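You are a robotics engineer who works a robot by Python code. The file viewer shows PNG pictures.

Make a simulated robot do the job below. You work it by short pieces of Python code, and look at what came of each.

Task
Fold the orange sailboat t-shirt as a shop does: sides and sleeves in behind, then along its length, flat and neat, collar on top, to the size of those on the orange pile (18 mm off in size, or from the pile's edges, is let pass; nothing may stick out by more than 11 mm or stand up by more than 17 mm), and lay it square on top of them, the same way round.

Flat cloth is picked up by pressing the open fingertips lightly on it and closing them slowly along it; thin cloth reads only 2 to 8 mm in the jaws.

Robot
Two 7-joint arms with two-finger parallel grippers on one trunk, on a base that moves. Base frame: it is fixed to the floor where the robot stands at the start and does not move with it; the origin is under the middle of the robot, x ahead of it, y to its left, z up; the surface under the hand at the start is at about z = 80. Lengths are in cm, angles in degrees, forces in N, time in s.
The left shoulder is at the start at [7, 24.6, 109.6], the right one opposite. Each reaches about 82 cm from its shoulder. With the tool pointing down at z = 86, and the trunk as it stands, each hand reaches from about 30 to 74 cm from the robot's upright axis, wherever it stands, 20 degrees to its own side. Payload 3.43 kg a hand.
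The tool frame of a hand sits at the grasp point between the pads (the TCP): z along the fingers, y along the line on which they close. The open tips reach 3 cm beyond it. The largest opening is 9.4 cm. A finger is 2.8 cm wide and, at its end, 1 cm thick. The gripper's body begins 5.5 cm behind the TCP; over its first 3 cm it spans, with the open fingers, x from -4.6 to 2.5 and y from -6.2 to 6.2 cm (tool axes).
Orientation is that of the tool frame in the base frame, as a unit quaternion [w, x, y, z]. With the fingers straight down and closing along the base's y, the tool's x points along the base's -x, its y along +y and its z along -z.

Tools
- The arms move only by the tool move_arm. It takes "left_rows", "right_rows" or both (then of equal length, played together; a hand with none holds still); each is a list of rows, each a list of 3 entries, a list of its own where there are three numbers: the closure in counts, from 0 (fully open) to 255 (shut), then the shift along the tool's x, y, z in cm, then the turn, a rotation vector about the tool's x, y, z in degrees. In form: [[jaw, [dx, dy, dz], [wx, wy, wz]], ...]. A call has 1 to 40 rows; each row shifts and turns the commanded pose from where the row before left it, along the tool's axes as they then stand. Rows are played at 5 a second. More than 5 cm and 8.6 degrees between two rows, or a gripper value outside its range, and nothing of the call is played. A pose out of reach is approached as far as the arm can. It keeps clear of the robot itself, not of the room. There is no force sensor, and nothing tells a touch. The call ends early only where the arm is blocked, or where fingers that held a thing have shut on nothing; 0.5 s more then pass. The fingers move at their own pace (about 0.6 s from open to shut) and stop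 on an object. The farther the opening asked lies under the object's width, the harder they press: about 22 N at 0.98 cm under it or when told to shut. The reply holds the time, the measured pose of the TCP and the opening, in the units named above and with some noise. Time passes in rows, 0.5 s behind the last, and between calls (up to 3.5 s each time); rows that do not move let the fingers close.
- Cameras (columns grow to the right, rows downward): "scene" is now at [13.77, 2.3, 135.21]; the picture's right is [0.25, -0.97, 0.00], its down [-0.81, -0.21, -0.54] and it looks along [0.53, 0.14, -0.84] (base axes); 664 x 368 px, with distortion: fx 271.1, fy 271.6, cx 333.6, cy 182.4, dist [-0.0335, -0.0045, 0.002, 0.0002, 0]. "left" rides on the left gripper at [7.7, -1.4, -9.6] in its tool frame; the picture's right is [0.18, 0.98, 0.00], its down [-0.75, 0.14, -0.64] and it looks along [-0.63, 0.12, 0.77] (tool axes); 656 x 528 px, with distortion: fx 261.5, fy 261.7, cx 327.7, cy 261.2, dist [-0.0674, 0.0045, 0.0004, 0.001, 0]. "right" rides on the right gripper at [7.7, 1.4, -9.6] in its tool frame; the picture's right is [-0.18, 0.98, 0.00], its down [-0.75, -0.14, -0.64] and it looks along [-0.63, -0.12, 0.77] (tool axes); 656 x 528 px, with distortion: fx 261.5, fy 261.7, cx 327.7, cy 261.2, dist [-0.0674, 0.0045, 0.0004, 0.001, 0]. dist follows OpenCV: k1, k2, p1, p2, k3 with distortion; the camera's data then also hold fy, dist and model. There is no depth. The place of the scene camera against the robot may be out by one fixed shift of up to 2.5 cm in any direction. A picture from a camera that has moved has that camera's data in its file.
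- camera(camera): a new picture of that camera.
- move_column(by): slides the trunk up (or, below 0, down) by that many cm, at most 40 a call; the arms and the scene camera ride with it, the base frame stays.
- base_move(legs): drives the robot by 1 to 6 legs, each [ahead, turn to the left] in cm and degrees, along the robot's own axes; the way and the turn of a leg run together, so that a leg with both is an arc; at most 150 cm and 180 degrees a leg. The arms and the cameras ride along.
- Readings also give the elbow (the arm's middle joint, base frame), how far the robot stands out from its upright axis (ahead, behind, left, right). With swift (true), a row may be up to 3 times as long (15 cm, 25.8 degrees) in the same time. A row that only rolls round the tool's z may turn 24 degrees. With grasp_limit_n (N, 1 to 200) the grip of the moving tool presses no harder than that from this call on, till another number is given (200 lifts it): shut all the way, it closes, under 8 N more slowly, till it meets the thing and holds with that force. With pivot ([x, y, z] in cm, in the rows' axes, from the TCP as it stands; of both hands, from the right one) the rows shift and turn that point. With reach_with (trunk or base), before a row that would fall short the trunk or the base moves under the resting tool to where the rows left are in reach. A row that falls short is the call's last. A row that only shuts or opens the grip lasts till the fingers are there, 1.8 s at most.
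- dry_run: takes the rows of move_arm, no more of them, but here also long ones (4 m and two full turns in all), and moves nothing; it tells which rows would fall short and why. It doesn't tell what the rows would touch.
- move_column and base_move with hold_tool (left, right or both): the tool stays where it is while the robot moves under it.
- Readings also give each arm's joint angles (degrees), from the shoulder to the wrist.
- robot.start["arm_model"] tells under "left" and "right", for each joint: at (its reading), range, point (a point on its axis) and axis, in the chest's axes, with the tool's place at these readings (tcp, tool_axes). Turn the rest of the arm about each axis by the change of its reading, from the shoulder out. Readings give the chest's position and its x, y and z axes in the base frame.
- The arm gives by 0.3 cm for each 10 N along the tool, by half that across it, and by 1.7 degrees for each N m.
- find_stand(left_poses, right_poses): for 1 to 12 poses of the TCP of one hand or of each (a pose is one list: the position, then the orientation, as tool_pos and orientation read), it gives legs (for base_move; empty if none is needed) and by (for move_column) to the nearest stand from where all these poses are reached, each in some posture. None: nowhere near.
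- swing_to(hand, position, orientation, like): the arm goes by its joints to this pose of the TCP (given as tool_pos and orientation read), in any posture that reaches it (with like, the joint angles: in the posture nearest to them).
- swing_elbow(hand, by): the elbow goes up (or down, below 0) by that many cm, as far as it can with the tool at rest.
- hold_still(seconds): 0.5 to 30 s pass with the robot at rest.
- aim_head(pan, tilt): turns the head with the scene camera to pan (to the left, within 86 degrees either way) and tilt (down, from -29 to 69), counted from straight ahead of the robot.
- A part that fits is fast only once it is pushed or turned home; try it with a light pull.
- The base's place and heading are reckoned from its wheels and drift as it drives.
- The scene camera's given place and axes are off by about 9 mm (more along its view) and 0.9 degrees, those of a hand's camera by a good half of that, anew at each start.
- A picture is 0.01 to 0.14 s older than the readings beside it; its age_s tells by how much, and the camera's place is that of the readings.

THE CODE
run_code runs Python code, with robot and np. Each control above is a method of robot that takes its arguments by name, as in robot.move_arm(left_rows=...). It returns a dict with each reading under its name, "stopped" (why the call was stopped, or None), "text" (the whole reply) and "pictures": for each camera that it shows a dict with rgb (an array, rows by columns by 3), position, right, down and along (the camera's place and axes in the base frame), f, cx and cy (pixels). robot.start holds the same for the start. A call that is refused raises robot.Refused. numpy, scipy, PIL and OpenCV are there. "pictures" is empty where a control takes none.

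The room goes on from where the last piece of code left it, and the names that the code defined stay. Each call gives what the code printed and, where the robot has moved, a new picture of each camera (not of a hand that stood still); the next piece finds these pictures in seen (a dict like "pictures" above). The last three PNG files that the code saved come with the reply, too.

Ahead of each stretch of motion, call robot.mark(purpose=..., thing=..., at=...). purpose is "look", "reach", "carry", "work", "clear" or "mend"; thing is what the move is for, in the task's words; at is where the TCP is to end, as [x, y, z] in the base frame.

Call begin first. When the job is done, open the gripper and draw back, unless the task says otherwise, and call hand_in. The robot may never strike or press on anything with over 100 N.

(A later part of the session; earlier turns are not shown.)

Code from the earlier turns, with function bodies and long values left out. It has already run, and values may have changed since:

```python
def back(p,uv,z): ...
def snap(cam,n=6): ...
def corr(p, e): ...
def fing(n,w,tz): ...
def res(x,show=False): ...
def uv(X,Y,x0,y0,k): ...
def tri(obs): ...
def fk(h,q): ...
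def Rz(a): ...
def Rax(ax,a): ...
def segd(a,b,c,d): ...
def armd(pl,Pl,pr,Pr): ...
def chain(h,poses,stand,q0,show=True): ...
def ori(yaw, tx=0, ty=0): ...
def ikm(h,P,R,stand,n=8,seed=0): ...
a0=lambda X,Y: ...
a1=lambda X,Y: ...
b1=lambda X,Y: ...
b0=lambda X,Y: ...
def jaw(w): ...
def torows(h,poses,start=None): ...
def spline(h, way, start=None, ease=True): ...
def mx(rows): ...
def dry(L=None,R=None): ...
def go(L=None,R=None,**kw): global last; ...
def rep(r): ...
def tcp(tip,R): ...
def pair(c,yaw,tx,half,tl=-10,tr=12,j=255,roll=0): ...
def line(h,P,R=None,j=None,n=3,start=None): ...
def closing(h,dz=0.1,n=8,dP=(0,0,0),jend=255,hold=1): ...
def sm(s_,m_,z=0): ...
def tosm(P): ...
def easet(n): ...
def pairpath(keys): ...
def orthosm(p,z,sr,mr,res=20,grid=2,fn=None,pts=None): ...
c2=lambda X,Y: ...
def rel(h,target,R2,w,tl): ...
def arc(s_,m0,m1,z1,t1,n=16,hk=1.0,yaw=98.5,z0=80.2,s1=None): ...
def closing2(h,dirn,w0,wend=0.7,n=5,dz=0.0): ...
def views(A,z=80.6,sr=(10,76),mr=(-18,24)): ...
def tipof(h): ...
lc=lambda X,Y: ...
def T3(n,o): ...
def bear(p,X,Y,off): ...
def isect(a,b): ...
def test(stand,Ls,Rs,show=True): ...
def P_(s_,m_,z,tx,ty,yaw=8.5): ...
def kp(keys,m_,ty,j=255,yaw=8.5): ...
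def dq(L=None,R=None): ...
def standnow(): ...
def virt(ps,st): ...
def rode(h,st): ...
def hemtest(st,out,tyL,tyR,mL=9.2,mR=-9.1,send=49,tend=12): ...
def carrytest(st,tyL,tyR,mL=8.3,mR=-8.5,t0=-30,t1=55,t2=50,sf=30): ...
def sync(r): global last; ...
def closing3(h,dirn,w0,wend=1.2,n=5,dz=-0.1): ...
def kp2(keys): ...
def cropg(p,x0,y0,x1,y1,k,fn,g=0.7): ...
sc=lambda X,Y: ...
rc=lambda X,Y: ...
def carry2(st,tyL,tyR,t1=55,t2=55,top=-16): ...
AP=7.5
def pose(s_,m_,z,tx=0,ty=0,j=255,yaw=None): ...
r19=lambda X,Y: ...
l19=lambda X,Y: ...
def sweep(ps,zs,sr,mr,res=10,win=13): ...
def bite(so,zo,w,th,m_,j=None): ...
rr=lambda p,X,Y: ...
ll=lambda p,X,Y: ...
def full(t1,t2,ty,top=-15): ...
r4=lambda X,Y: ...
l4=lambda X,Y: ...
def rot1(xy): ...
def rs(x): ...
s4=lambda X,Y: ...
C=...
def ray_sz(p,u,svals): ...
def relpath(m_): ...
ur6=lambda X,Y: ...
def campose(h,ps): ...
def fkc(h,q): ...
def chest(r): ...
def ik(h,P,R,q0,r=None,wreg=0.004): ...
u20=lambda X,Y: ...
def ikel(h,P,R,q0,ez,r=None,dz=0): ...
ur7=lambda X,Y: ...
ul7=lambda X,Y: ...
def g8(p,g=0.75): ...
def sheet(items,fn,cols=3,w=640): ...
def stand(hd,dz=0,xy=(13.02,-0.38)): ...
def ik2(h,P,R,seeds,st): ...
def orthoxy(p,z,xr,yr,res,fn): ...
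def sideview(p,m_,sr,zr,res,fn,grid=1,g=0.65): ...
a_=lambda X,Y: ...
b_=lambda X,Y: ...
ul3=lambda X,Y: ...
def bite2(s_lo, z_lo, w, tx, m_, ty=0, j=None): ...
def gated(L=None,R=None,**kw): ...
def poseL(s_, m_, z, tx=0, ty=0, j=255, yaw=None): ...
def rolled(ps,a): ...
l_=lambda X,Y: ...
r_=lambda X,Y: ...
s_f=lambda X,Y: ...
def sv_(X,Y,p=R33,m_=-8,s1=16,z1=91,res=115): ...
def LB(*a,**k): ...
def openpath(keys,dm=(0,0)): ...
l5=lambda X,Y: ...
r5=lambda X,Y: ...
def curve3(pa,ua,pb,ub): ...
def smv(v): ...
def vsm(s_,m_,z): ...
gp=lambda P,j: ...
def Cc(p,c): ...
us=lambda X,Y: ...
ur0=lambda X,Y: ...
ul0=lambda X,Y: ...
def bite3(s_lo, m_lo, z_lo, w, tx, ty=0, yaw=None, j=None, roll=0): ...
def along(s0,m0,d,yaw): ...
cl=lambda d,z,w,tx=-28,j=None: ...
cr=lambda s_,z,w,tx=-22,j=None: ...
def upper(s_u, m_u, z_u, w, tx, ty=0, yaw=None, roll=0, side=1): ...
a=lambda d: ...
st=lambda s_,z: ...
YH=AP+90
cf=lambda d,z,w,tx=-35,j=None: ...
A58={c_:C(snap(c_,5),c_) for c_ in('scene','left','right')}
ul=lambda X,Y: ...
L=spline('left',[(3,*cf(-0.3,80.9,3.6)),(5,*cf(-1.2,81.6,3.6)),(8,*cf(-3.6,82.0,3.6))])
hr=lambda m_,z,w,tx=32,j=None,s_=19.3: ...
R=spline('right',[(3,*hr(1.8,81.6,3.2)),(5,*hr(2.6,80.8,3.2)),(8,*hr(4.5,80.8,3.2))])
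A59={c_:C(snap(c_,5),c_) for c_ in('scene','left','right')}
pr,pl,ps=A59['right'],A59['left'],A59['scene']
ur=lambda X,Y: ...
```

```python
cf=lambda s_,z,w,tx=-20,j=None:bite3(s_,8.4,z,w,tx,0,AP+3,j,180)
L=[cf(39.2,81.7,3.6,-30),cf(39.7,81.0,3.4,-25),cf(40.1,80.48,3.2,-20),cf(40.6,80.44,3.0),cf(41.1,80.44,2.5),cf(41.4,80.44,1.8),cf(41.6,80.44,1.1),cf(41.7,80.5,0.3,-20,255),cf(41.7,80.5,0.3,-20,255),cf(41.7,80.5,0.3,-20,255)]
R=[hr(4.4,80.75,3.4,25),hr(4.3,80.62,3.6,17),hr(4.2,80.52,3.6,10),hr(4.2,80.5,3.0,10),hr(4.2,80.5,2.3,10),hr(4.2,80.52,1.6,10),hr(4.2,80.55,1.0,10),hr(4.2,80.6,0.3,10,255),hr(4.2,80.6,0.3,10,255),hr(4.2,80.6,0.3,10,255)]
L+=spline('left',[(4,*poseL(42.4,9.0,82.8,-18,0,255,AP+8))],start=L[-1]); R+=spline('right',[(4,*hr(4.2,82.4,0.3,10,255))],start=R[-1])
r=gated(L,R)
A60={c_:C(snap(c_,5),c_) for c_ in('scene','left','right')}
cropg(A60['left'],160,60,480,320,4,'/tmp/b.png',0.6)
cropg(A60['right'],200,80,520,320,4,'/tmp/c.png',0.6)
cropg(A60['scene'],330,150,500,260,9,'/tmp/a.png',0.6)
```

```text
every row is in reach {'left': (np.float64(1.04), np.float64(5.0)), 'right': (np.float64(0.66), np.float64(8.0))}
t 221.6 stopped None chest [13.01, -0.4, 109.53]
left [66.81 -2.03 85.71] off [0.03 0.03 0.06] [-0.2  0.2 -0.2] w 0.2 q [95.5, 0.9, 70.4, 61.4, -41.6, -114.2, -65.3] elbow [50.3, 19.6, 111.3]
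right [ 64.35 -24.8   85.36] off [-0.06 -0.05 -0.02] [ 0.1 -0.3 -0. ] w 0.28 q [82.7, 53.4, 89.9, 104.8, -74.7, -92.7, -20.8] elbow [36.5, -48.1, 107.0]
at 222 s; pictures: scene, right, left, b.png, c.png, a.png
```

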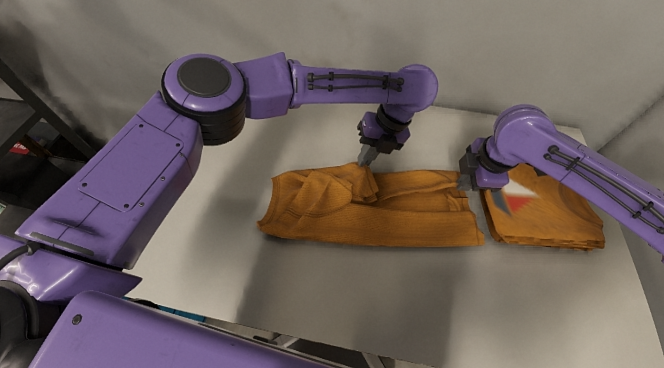

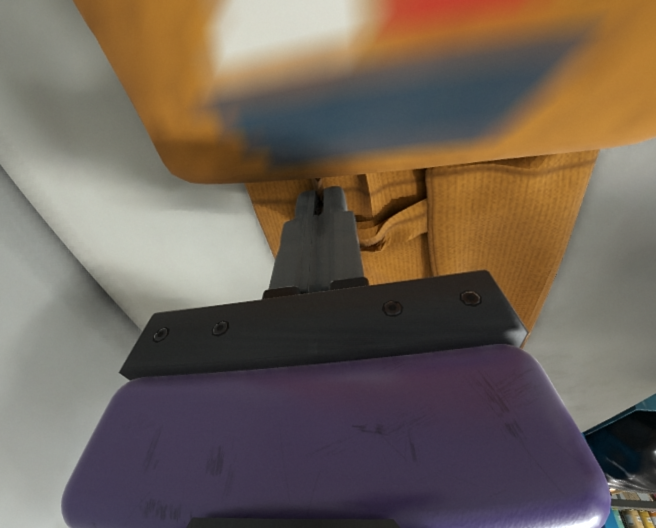

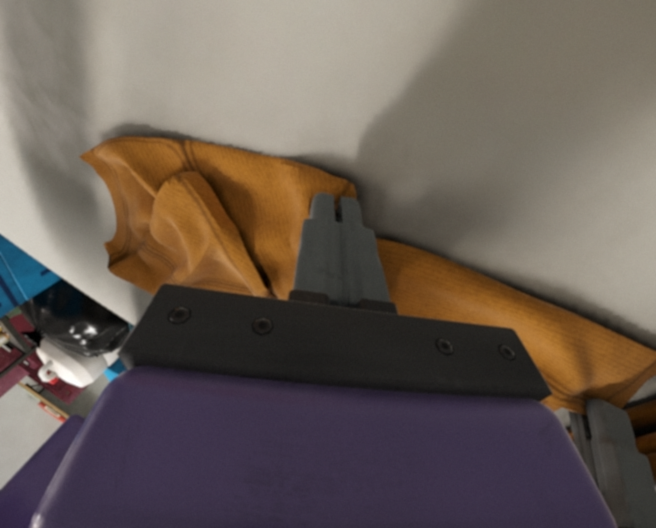

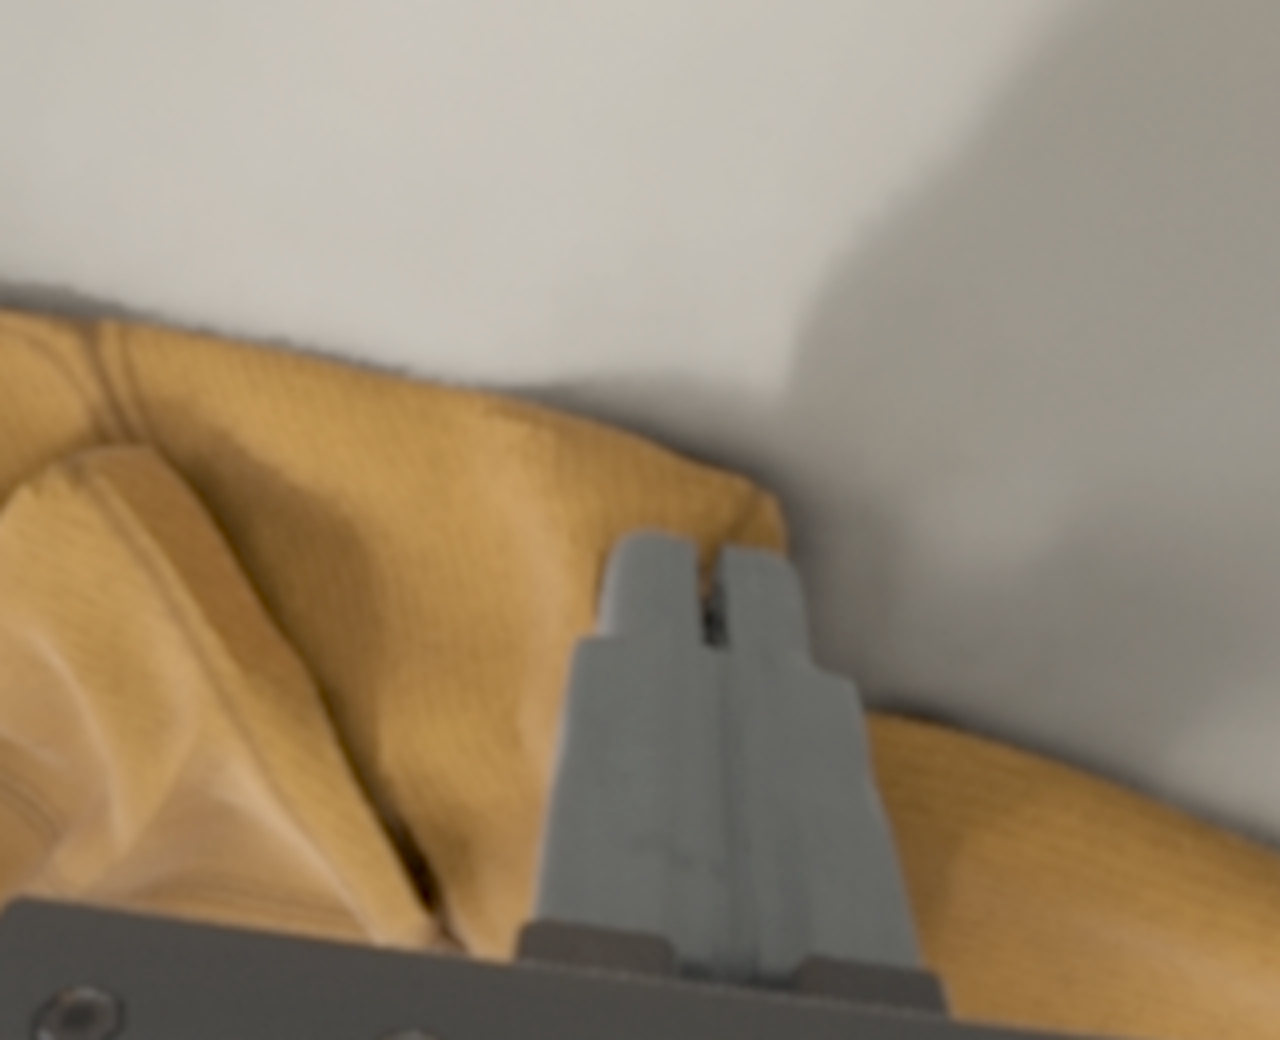

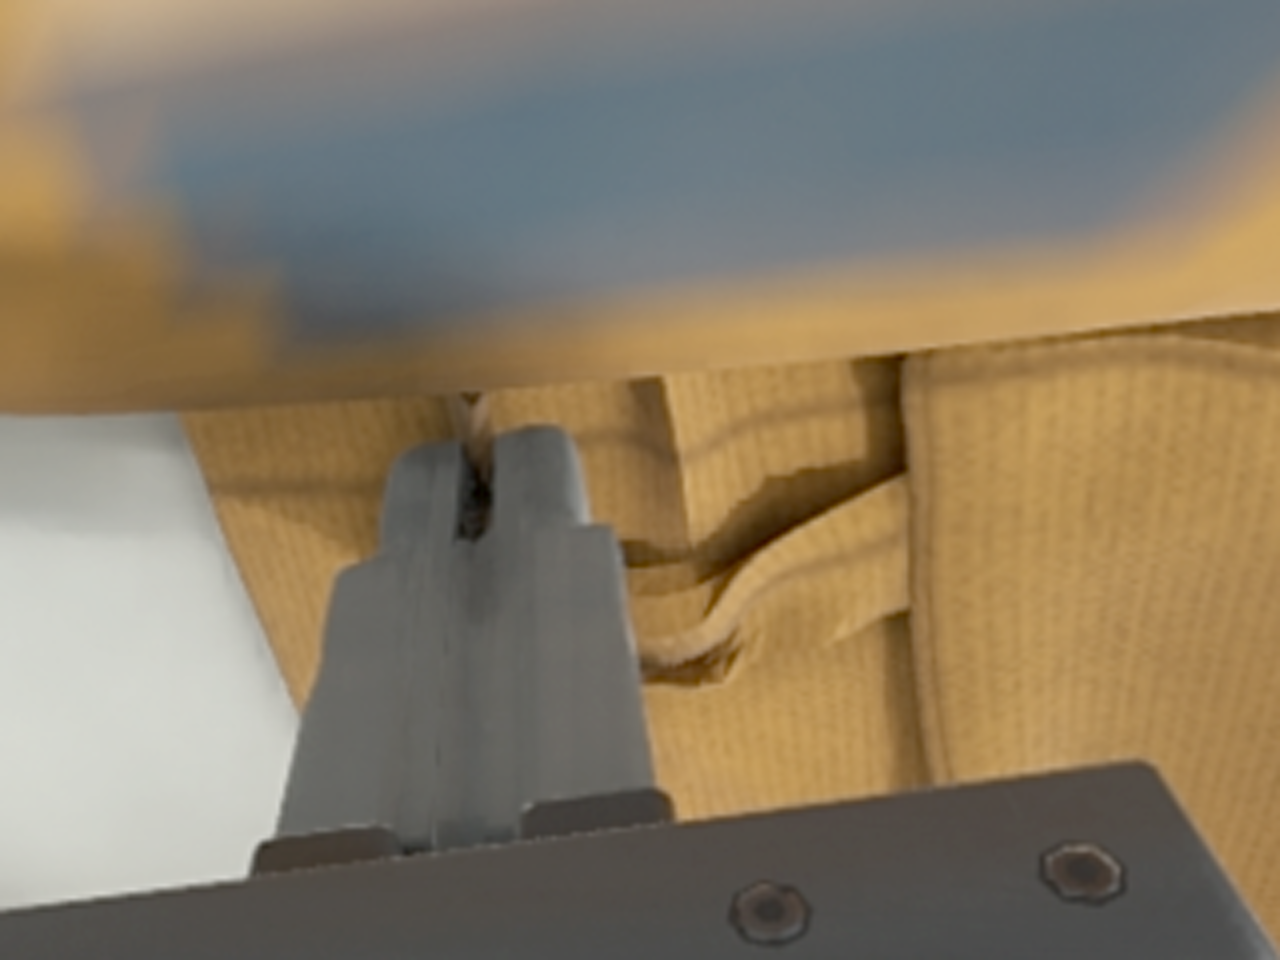

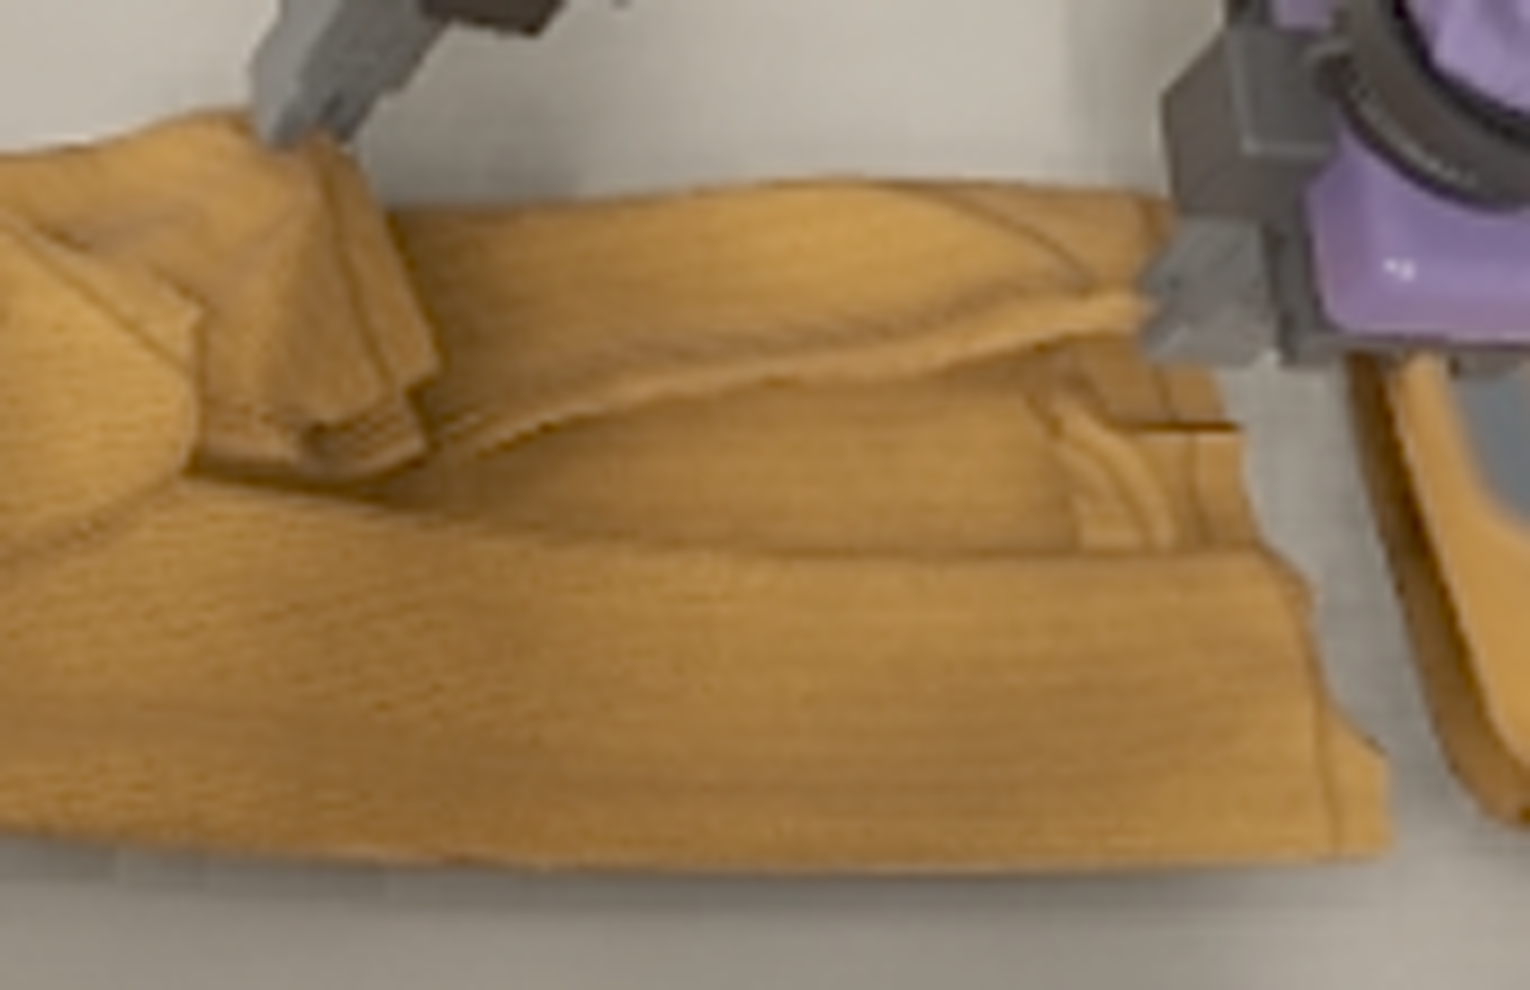

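```python
hp=lambda s_,m_,z,tx,j=255:pose(s_,m_,z,tx,0,j,YH)
L=spline('left',[(6,*poseL(46.6,16.3,84.5,-8,0,255,AP+32)),(13,*poseL(52.3,21.8,86,4,-5,255,AP+58))])
R=spline('right',[(6,*hp(19.4,7,85,8)),(13,*hp(19.4,11.5,85.4,12))])
robot.mark(purpose="mend",thing="far sleeve and side of the t-shirt",at=[float(v) for v in L[-1][0]])
r=gated(L,R)
A61={c_:C(snap(c_,5),c_) for c_ in('scene','left','right')}
sheet([(61,'left'),(61,'right')],'/tmp/b.png',cols=2,w=950)
orthosm(A61['scene'],80.7,(12,70),(-16,26),res=28,fn='/tmp/a.png');
```

```text
every row is in reach {'left': (np.float64(1.81), np.float64(4.96)), 'right': (np.float64(0.8), np.float64(0.65))}
t 224.6 stopped None chest [13.02, -0.39, 109.5]
left [77.67 10.2  89.  ] off [0.04 0.03 0.02] [ 0.   0.1 -0. ] w 0.2 q [100.3, 20.8, 68.8, 63.7, -52.2, -91.8, -42.7] elbow [49.8, 29.7, 113.5]
right [ 71.38 -23.73  88.3 ] off [-0.01 -0.   -0.03] [-0.2  0.1  0.1] w 0.28 q [85.4, 42.6, 92.1, 87.9, -71.7, -94.7, -26.6] elbow [40.5, -44.2, 107.7]
at 225 s; pictures: scene, right, left, b.png, a.png
```

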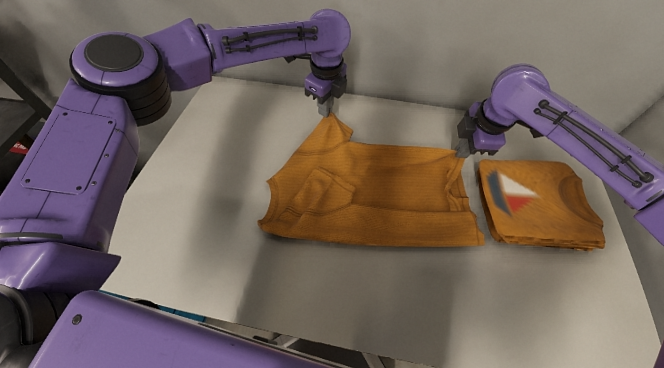

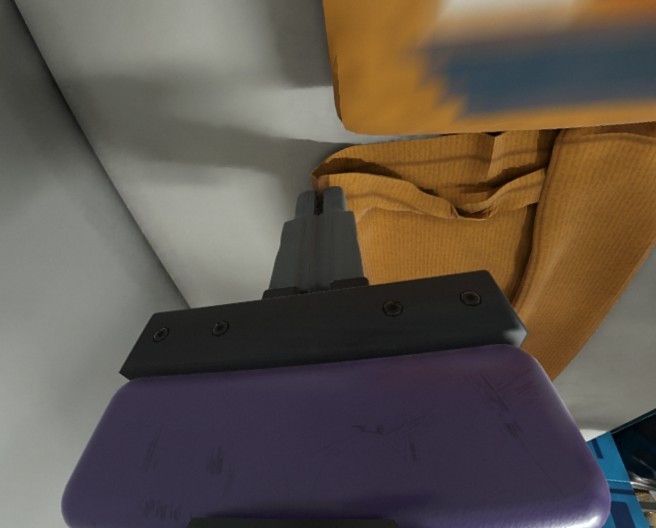

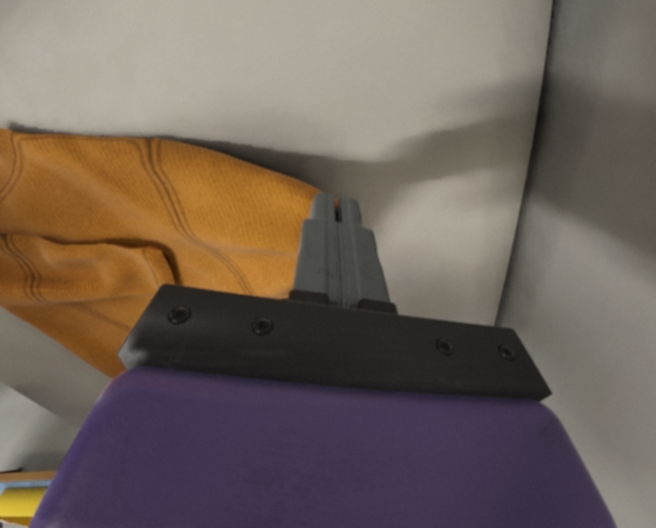

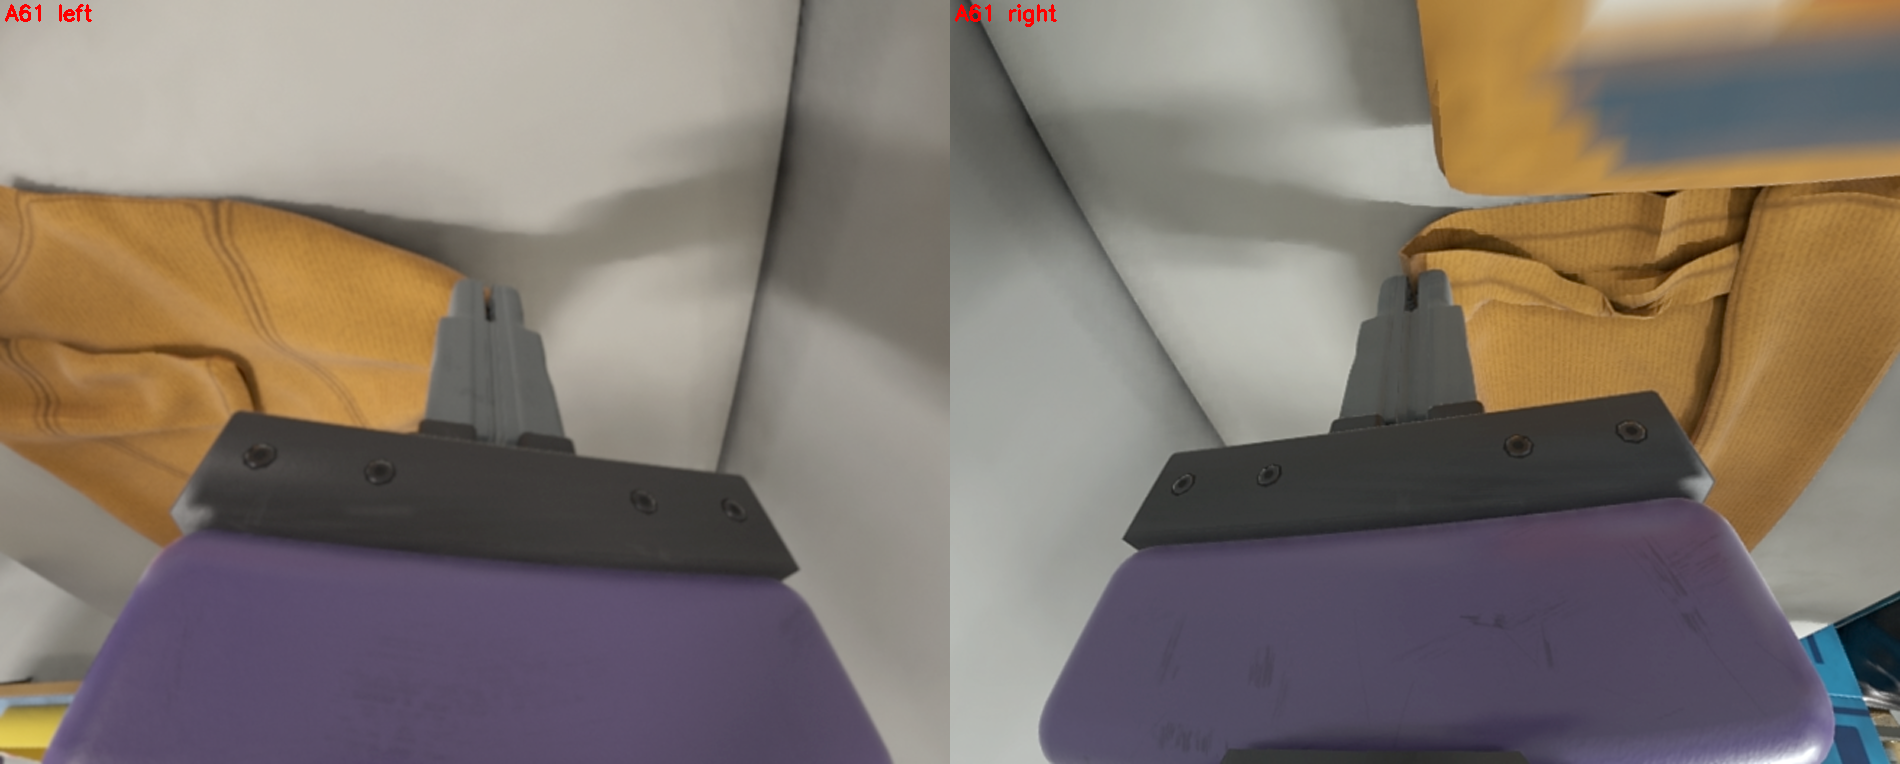

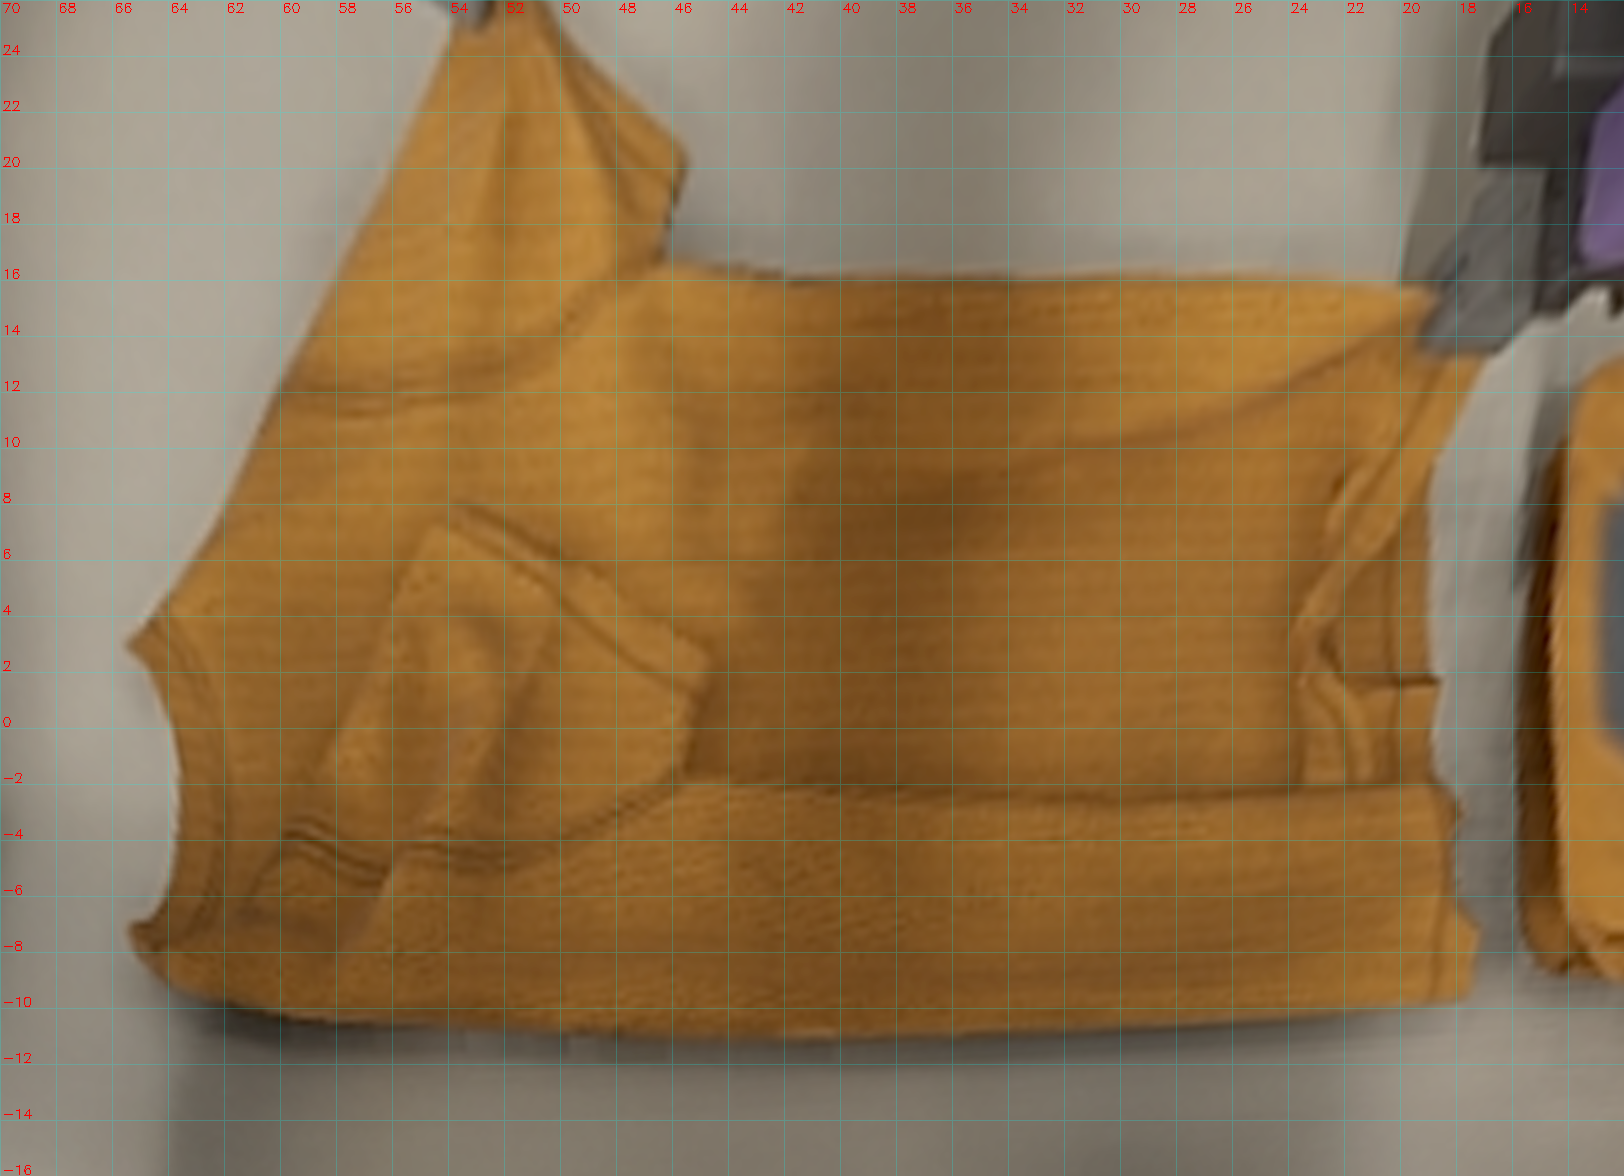

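```python
L=spline('left',[(4,*poseL(52.3,16,92.6,4,-14,255,AP+74)),(8,*poseL(52.2,7.5,95.0,8,-18,255,AP+92)),(12,*poseL(52.1,-1.3,91.8,18,-12,255,AP+108)),(15,*poseL(52,-5.5,86.6,27,-5,255,AP+118)),(18,*poseL(52,-7.0,82.8,32,0,255,AP+122))])
R=spline('right',[(7,*hp(19.4,8.4,86.0,16)),(13,*hp(19.3,4.4,84.3,26)),(18,*hp(19.2,2.3,81.6,32))])
robot.mark(purpose="mend",thing="far sleeve and side of the t-shirt",at=[float(v) for v in L[-1][0]])
r=gated(L,R)
A62={c_:C(snap(c_,5),c_) for c_ in('scene','left','right')}
sheet([(62,'left'),(62,'right')],'/tmp/b.png',cols=2,w=950)
orthosm(A62['scene'],80.7,(12,70),(-16,14),res=30,fn='/tmp/a.png')
orthosm(A62['left'],80.9,(30,70),(-16,14),res=30,fn='/tmp/c.png');
```

```text
every row is in reach {'left': (np.float64(2.81), np.float64(5.3)), 'right': (np.float64(1.0), np.float64(1.83))}
t 228.8 stopped None chest [13.01, -0.4, 109.59]
left [48.22  5.31 85.4 ] off [0.03 0.06 0.06] [0.  0.5 0. ] w 0.2 q [135.3, -3.1, 48.7, 129.4, -64.8, -72.9, 88.3] elbow [42.9, 18.6, 128.7]
right [ 61.27 -25.29  84.13] off [-0.07 -0.04 -0.01] [ 0.1 -0.1 -0.1] w 0.28 q [74.4, 67.9, 89.6, 125.4, -110.0, -71.9, -13.9] elbow [29.9, -51.9, 105.9]
at 235 s; pictures: scene, right, left, b.png, a.png, c.png
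```

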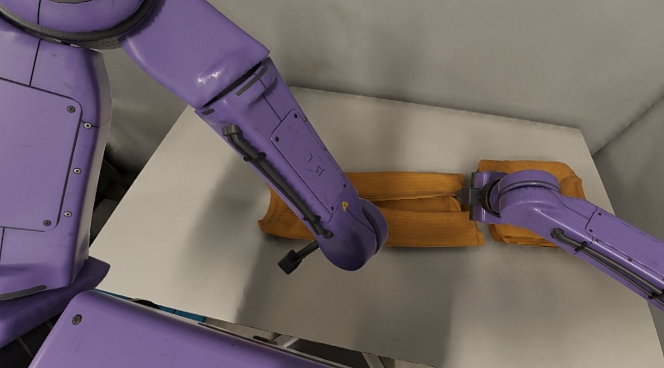

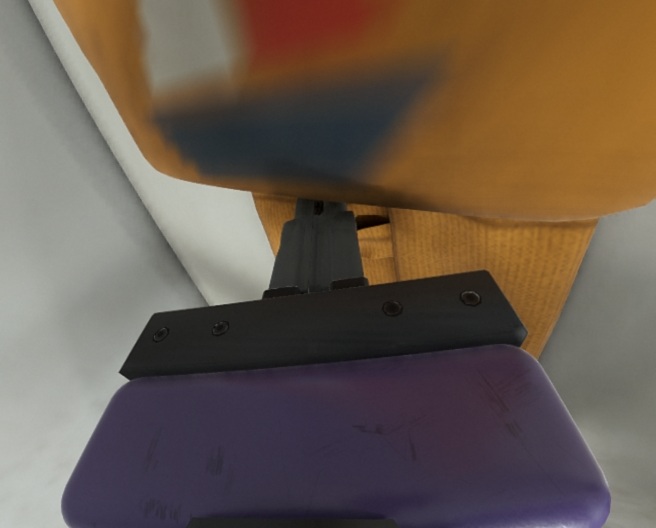

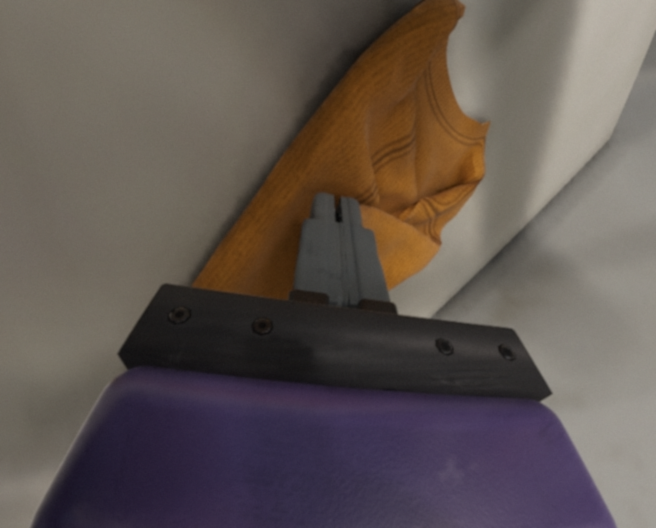

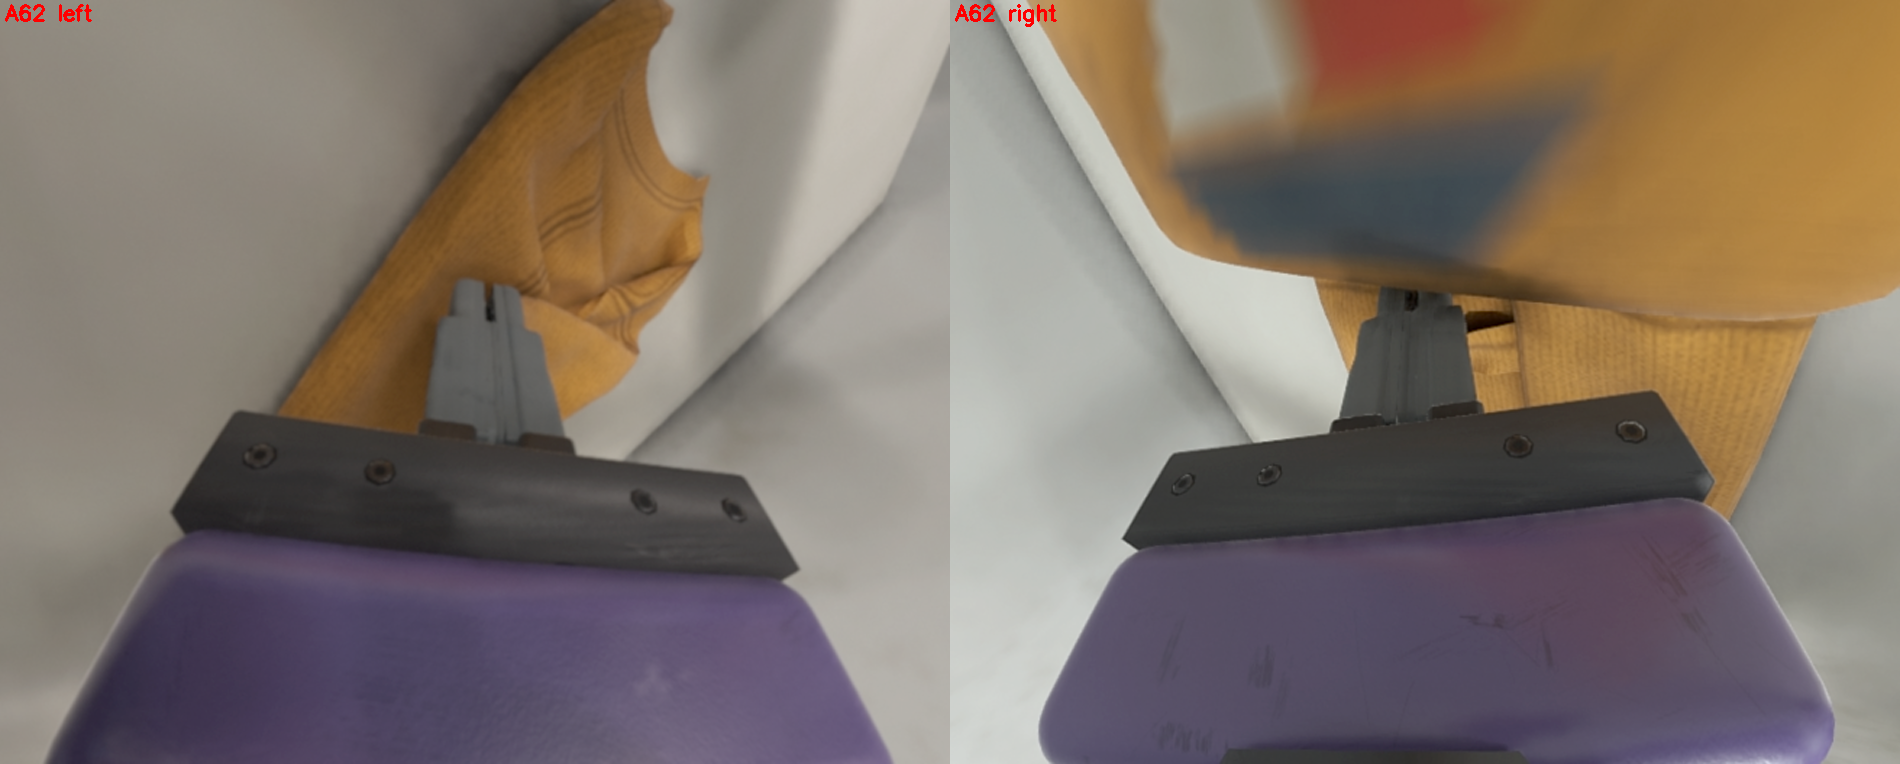

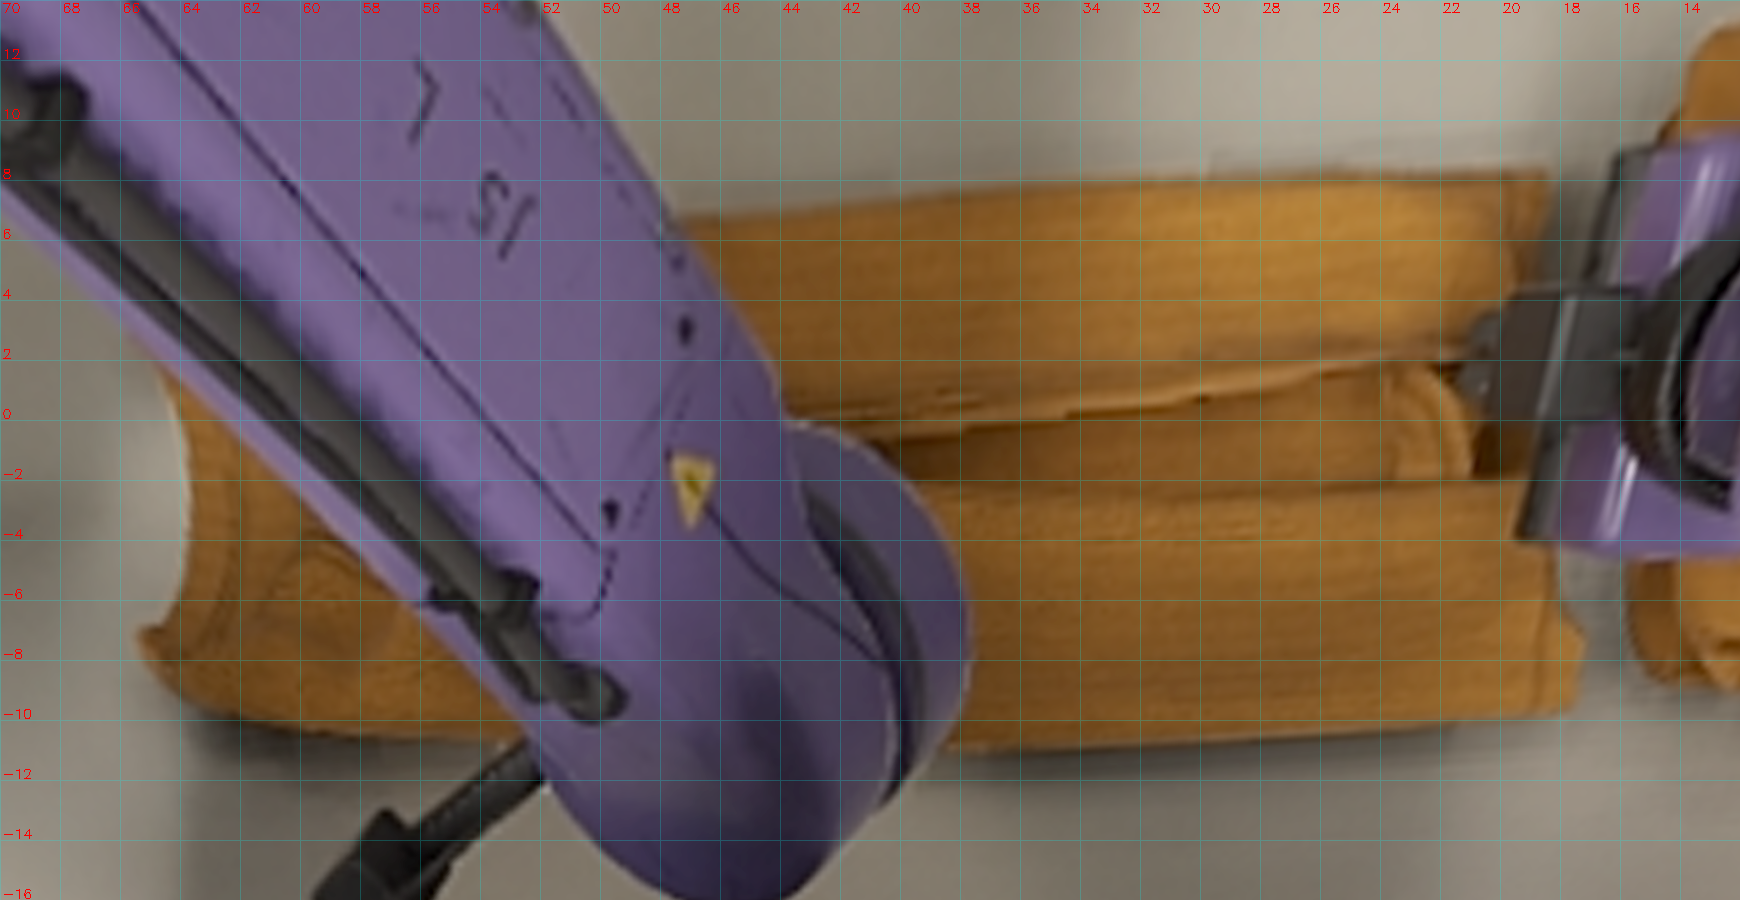

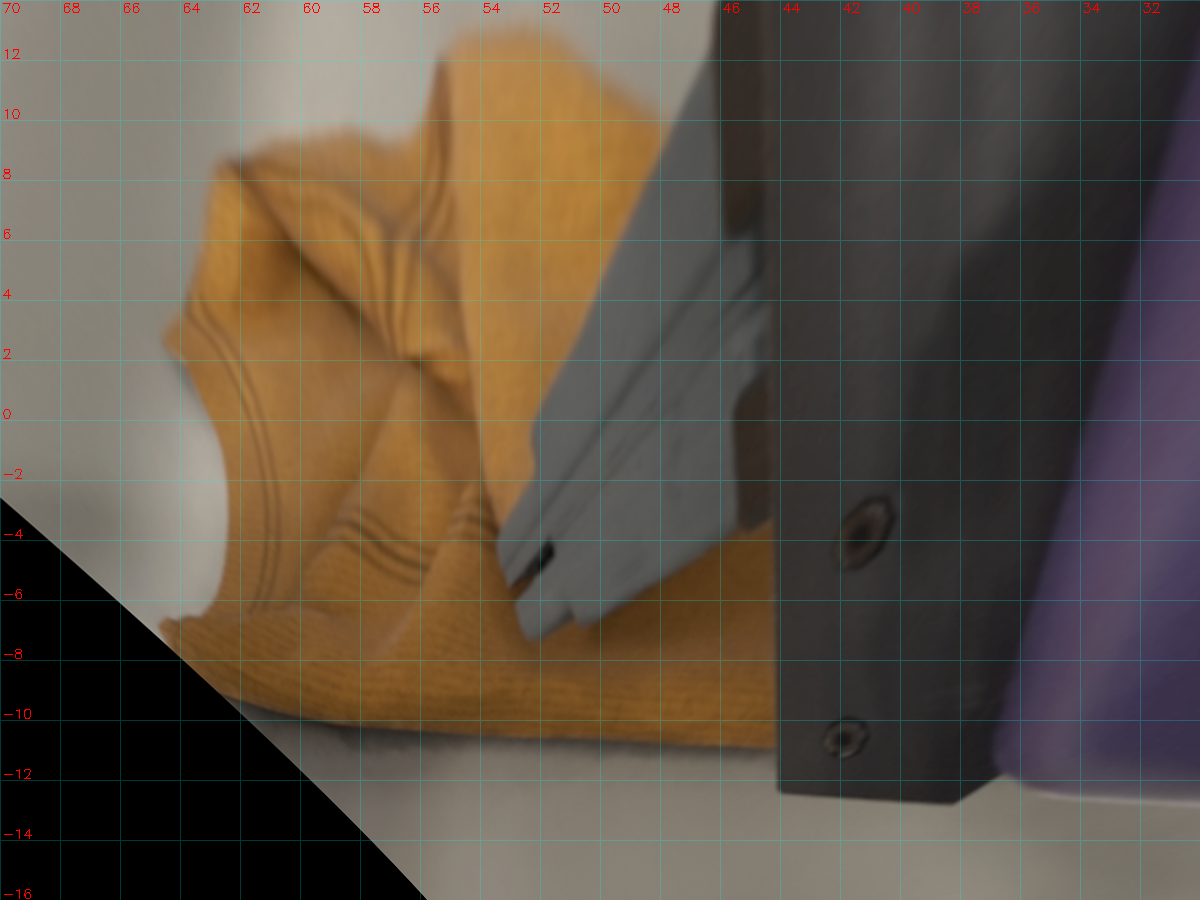

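```python
L=spline('left',[(4,*poseL(50.5,-7.1,82.5,32,0,255,AP+125))])
r=gated(L,None)
A63={c_:C(snap(c_,5),c_) for c_ in('scene','left')}
cropg(A63['left'],180,0,520,320,4,'/tmp/b.png',0.6)
cropg(A62['left'],180,0,520,320,4,'/tmp/a.png',0.6)
```

```text
every row is in reach {'left': (np.float64(0.59), np.float64(1.1))}
t 235.8 stopped None chest [13.01, -0.4, 109.59]
left [48.34  3.74 85.12] off [0.   0.05 0.08] [-0.3 -0.1 -0.3] w 0.2 q [134.6, -6.3, 49.6, 125.7, -61.3, -73.5, 89.6] elbow [42.8, 17.0, 128.2]
right [ 61.28 -25.28  84.12] off [-0.06 -0.03 -0.02] [ 0.1 -0.1 -0.1] w 0.28 q [74.4, 67.9, 89.6, 125.3, -109.9, -71.9, -13.9] elbow [29.9, -51.9, 105.9]
at 239 s; pictures: scene, left, b.png, a.png
```

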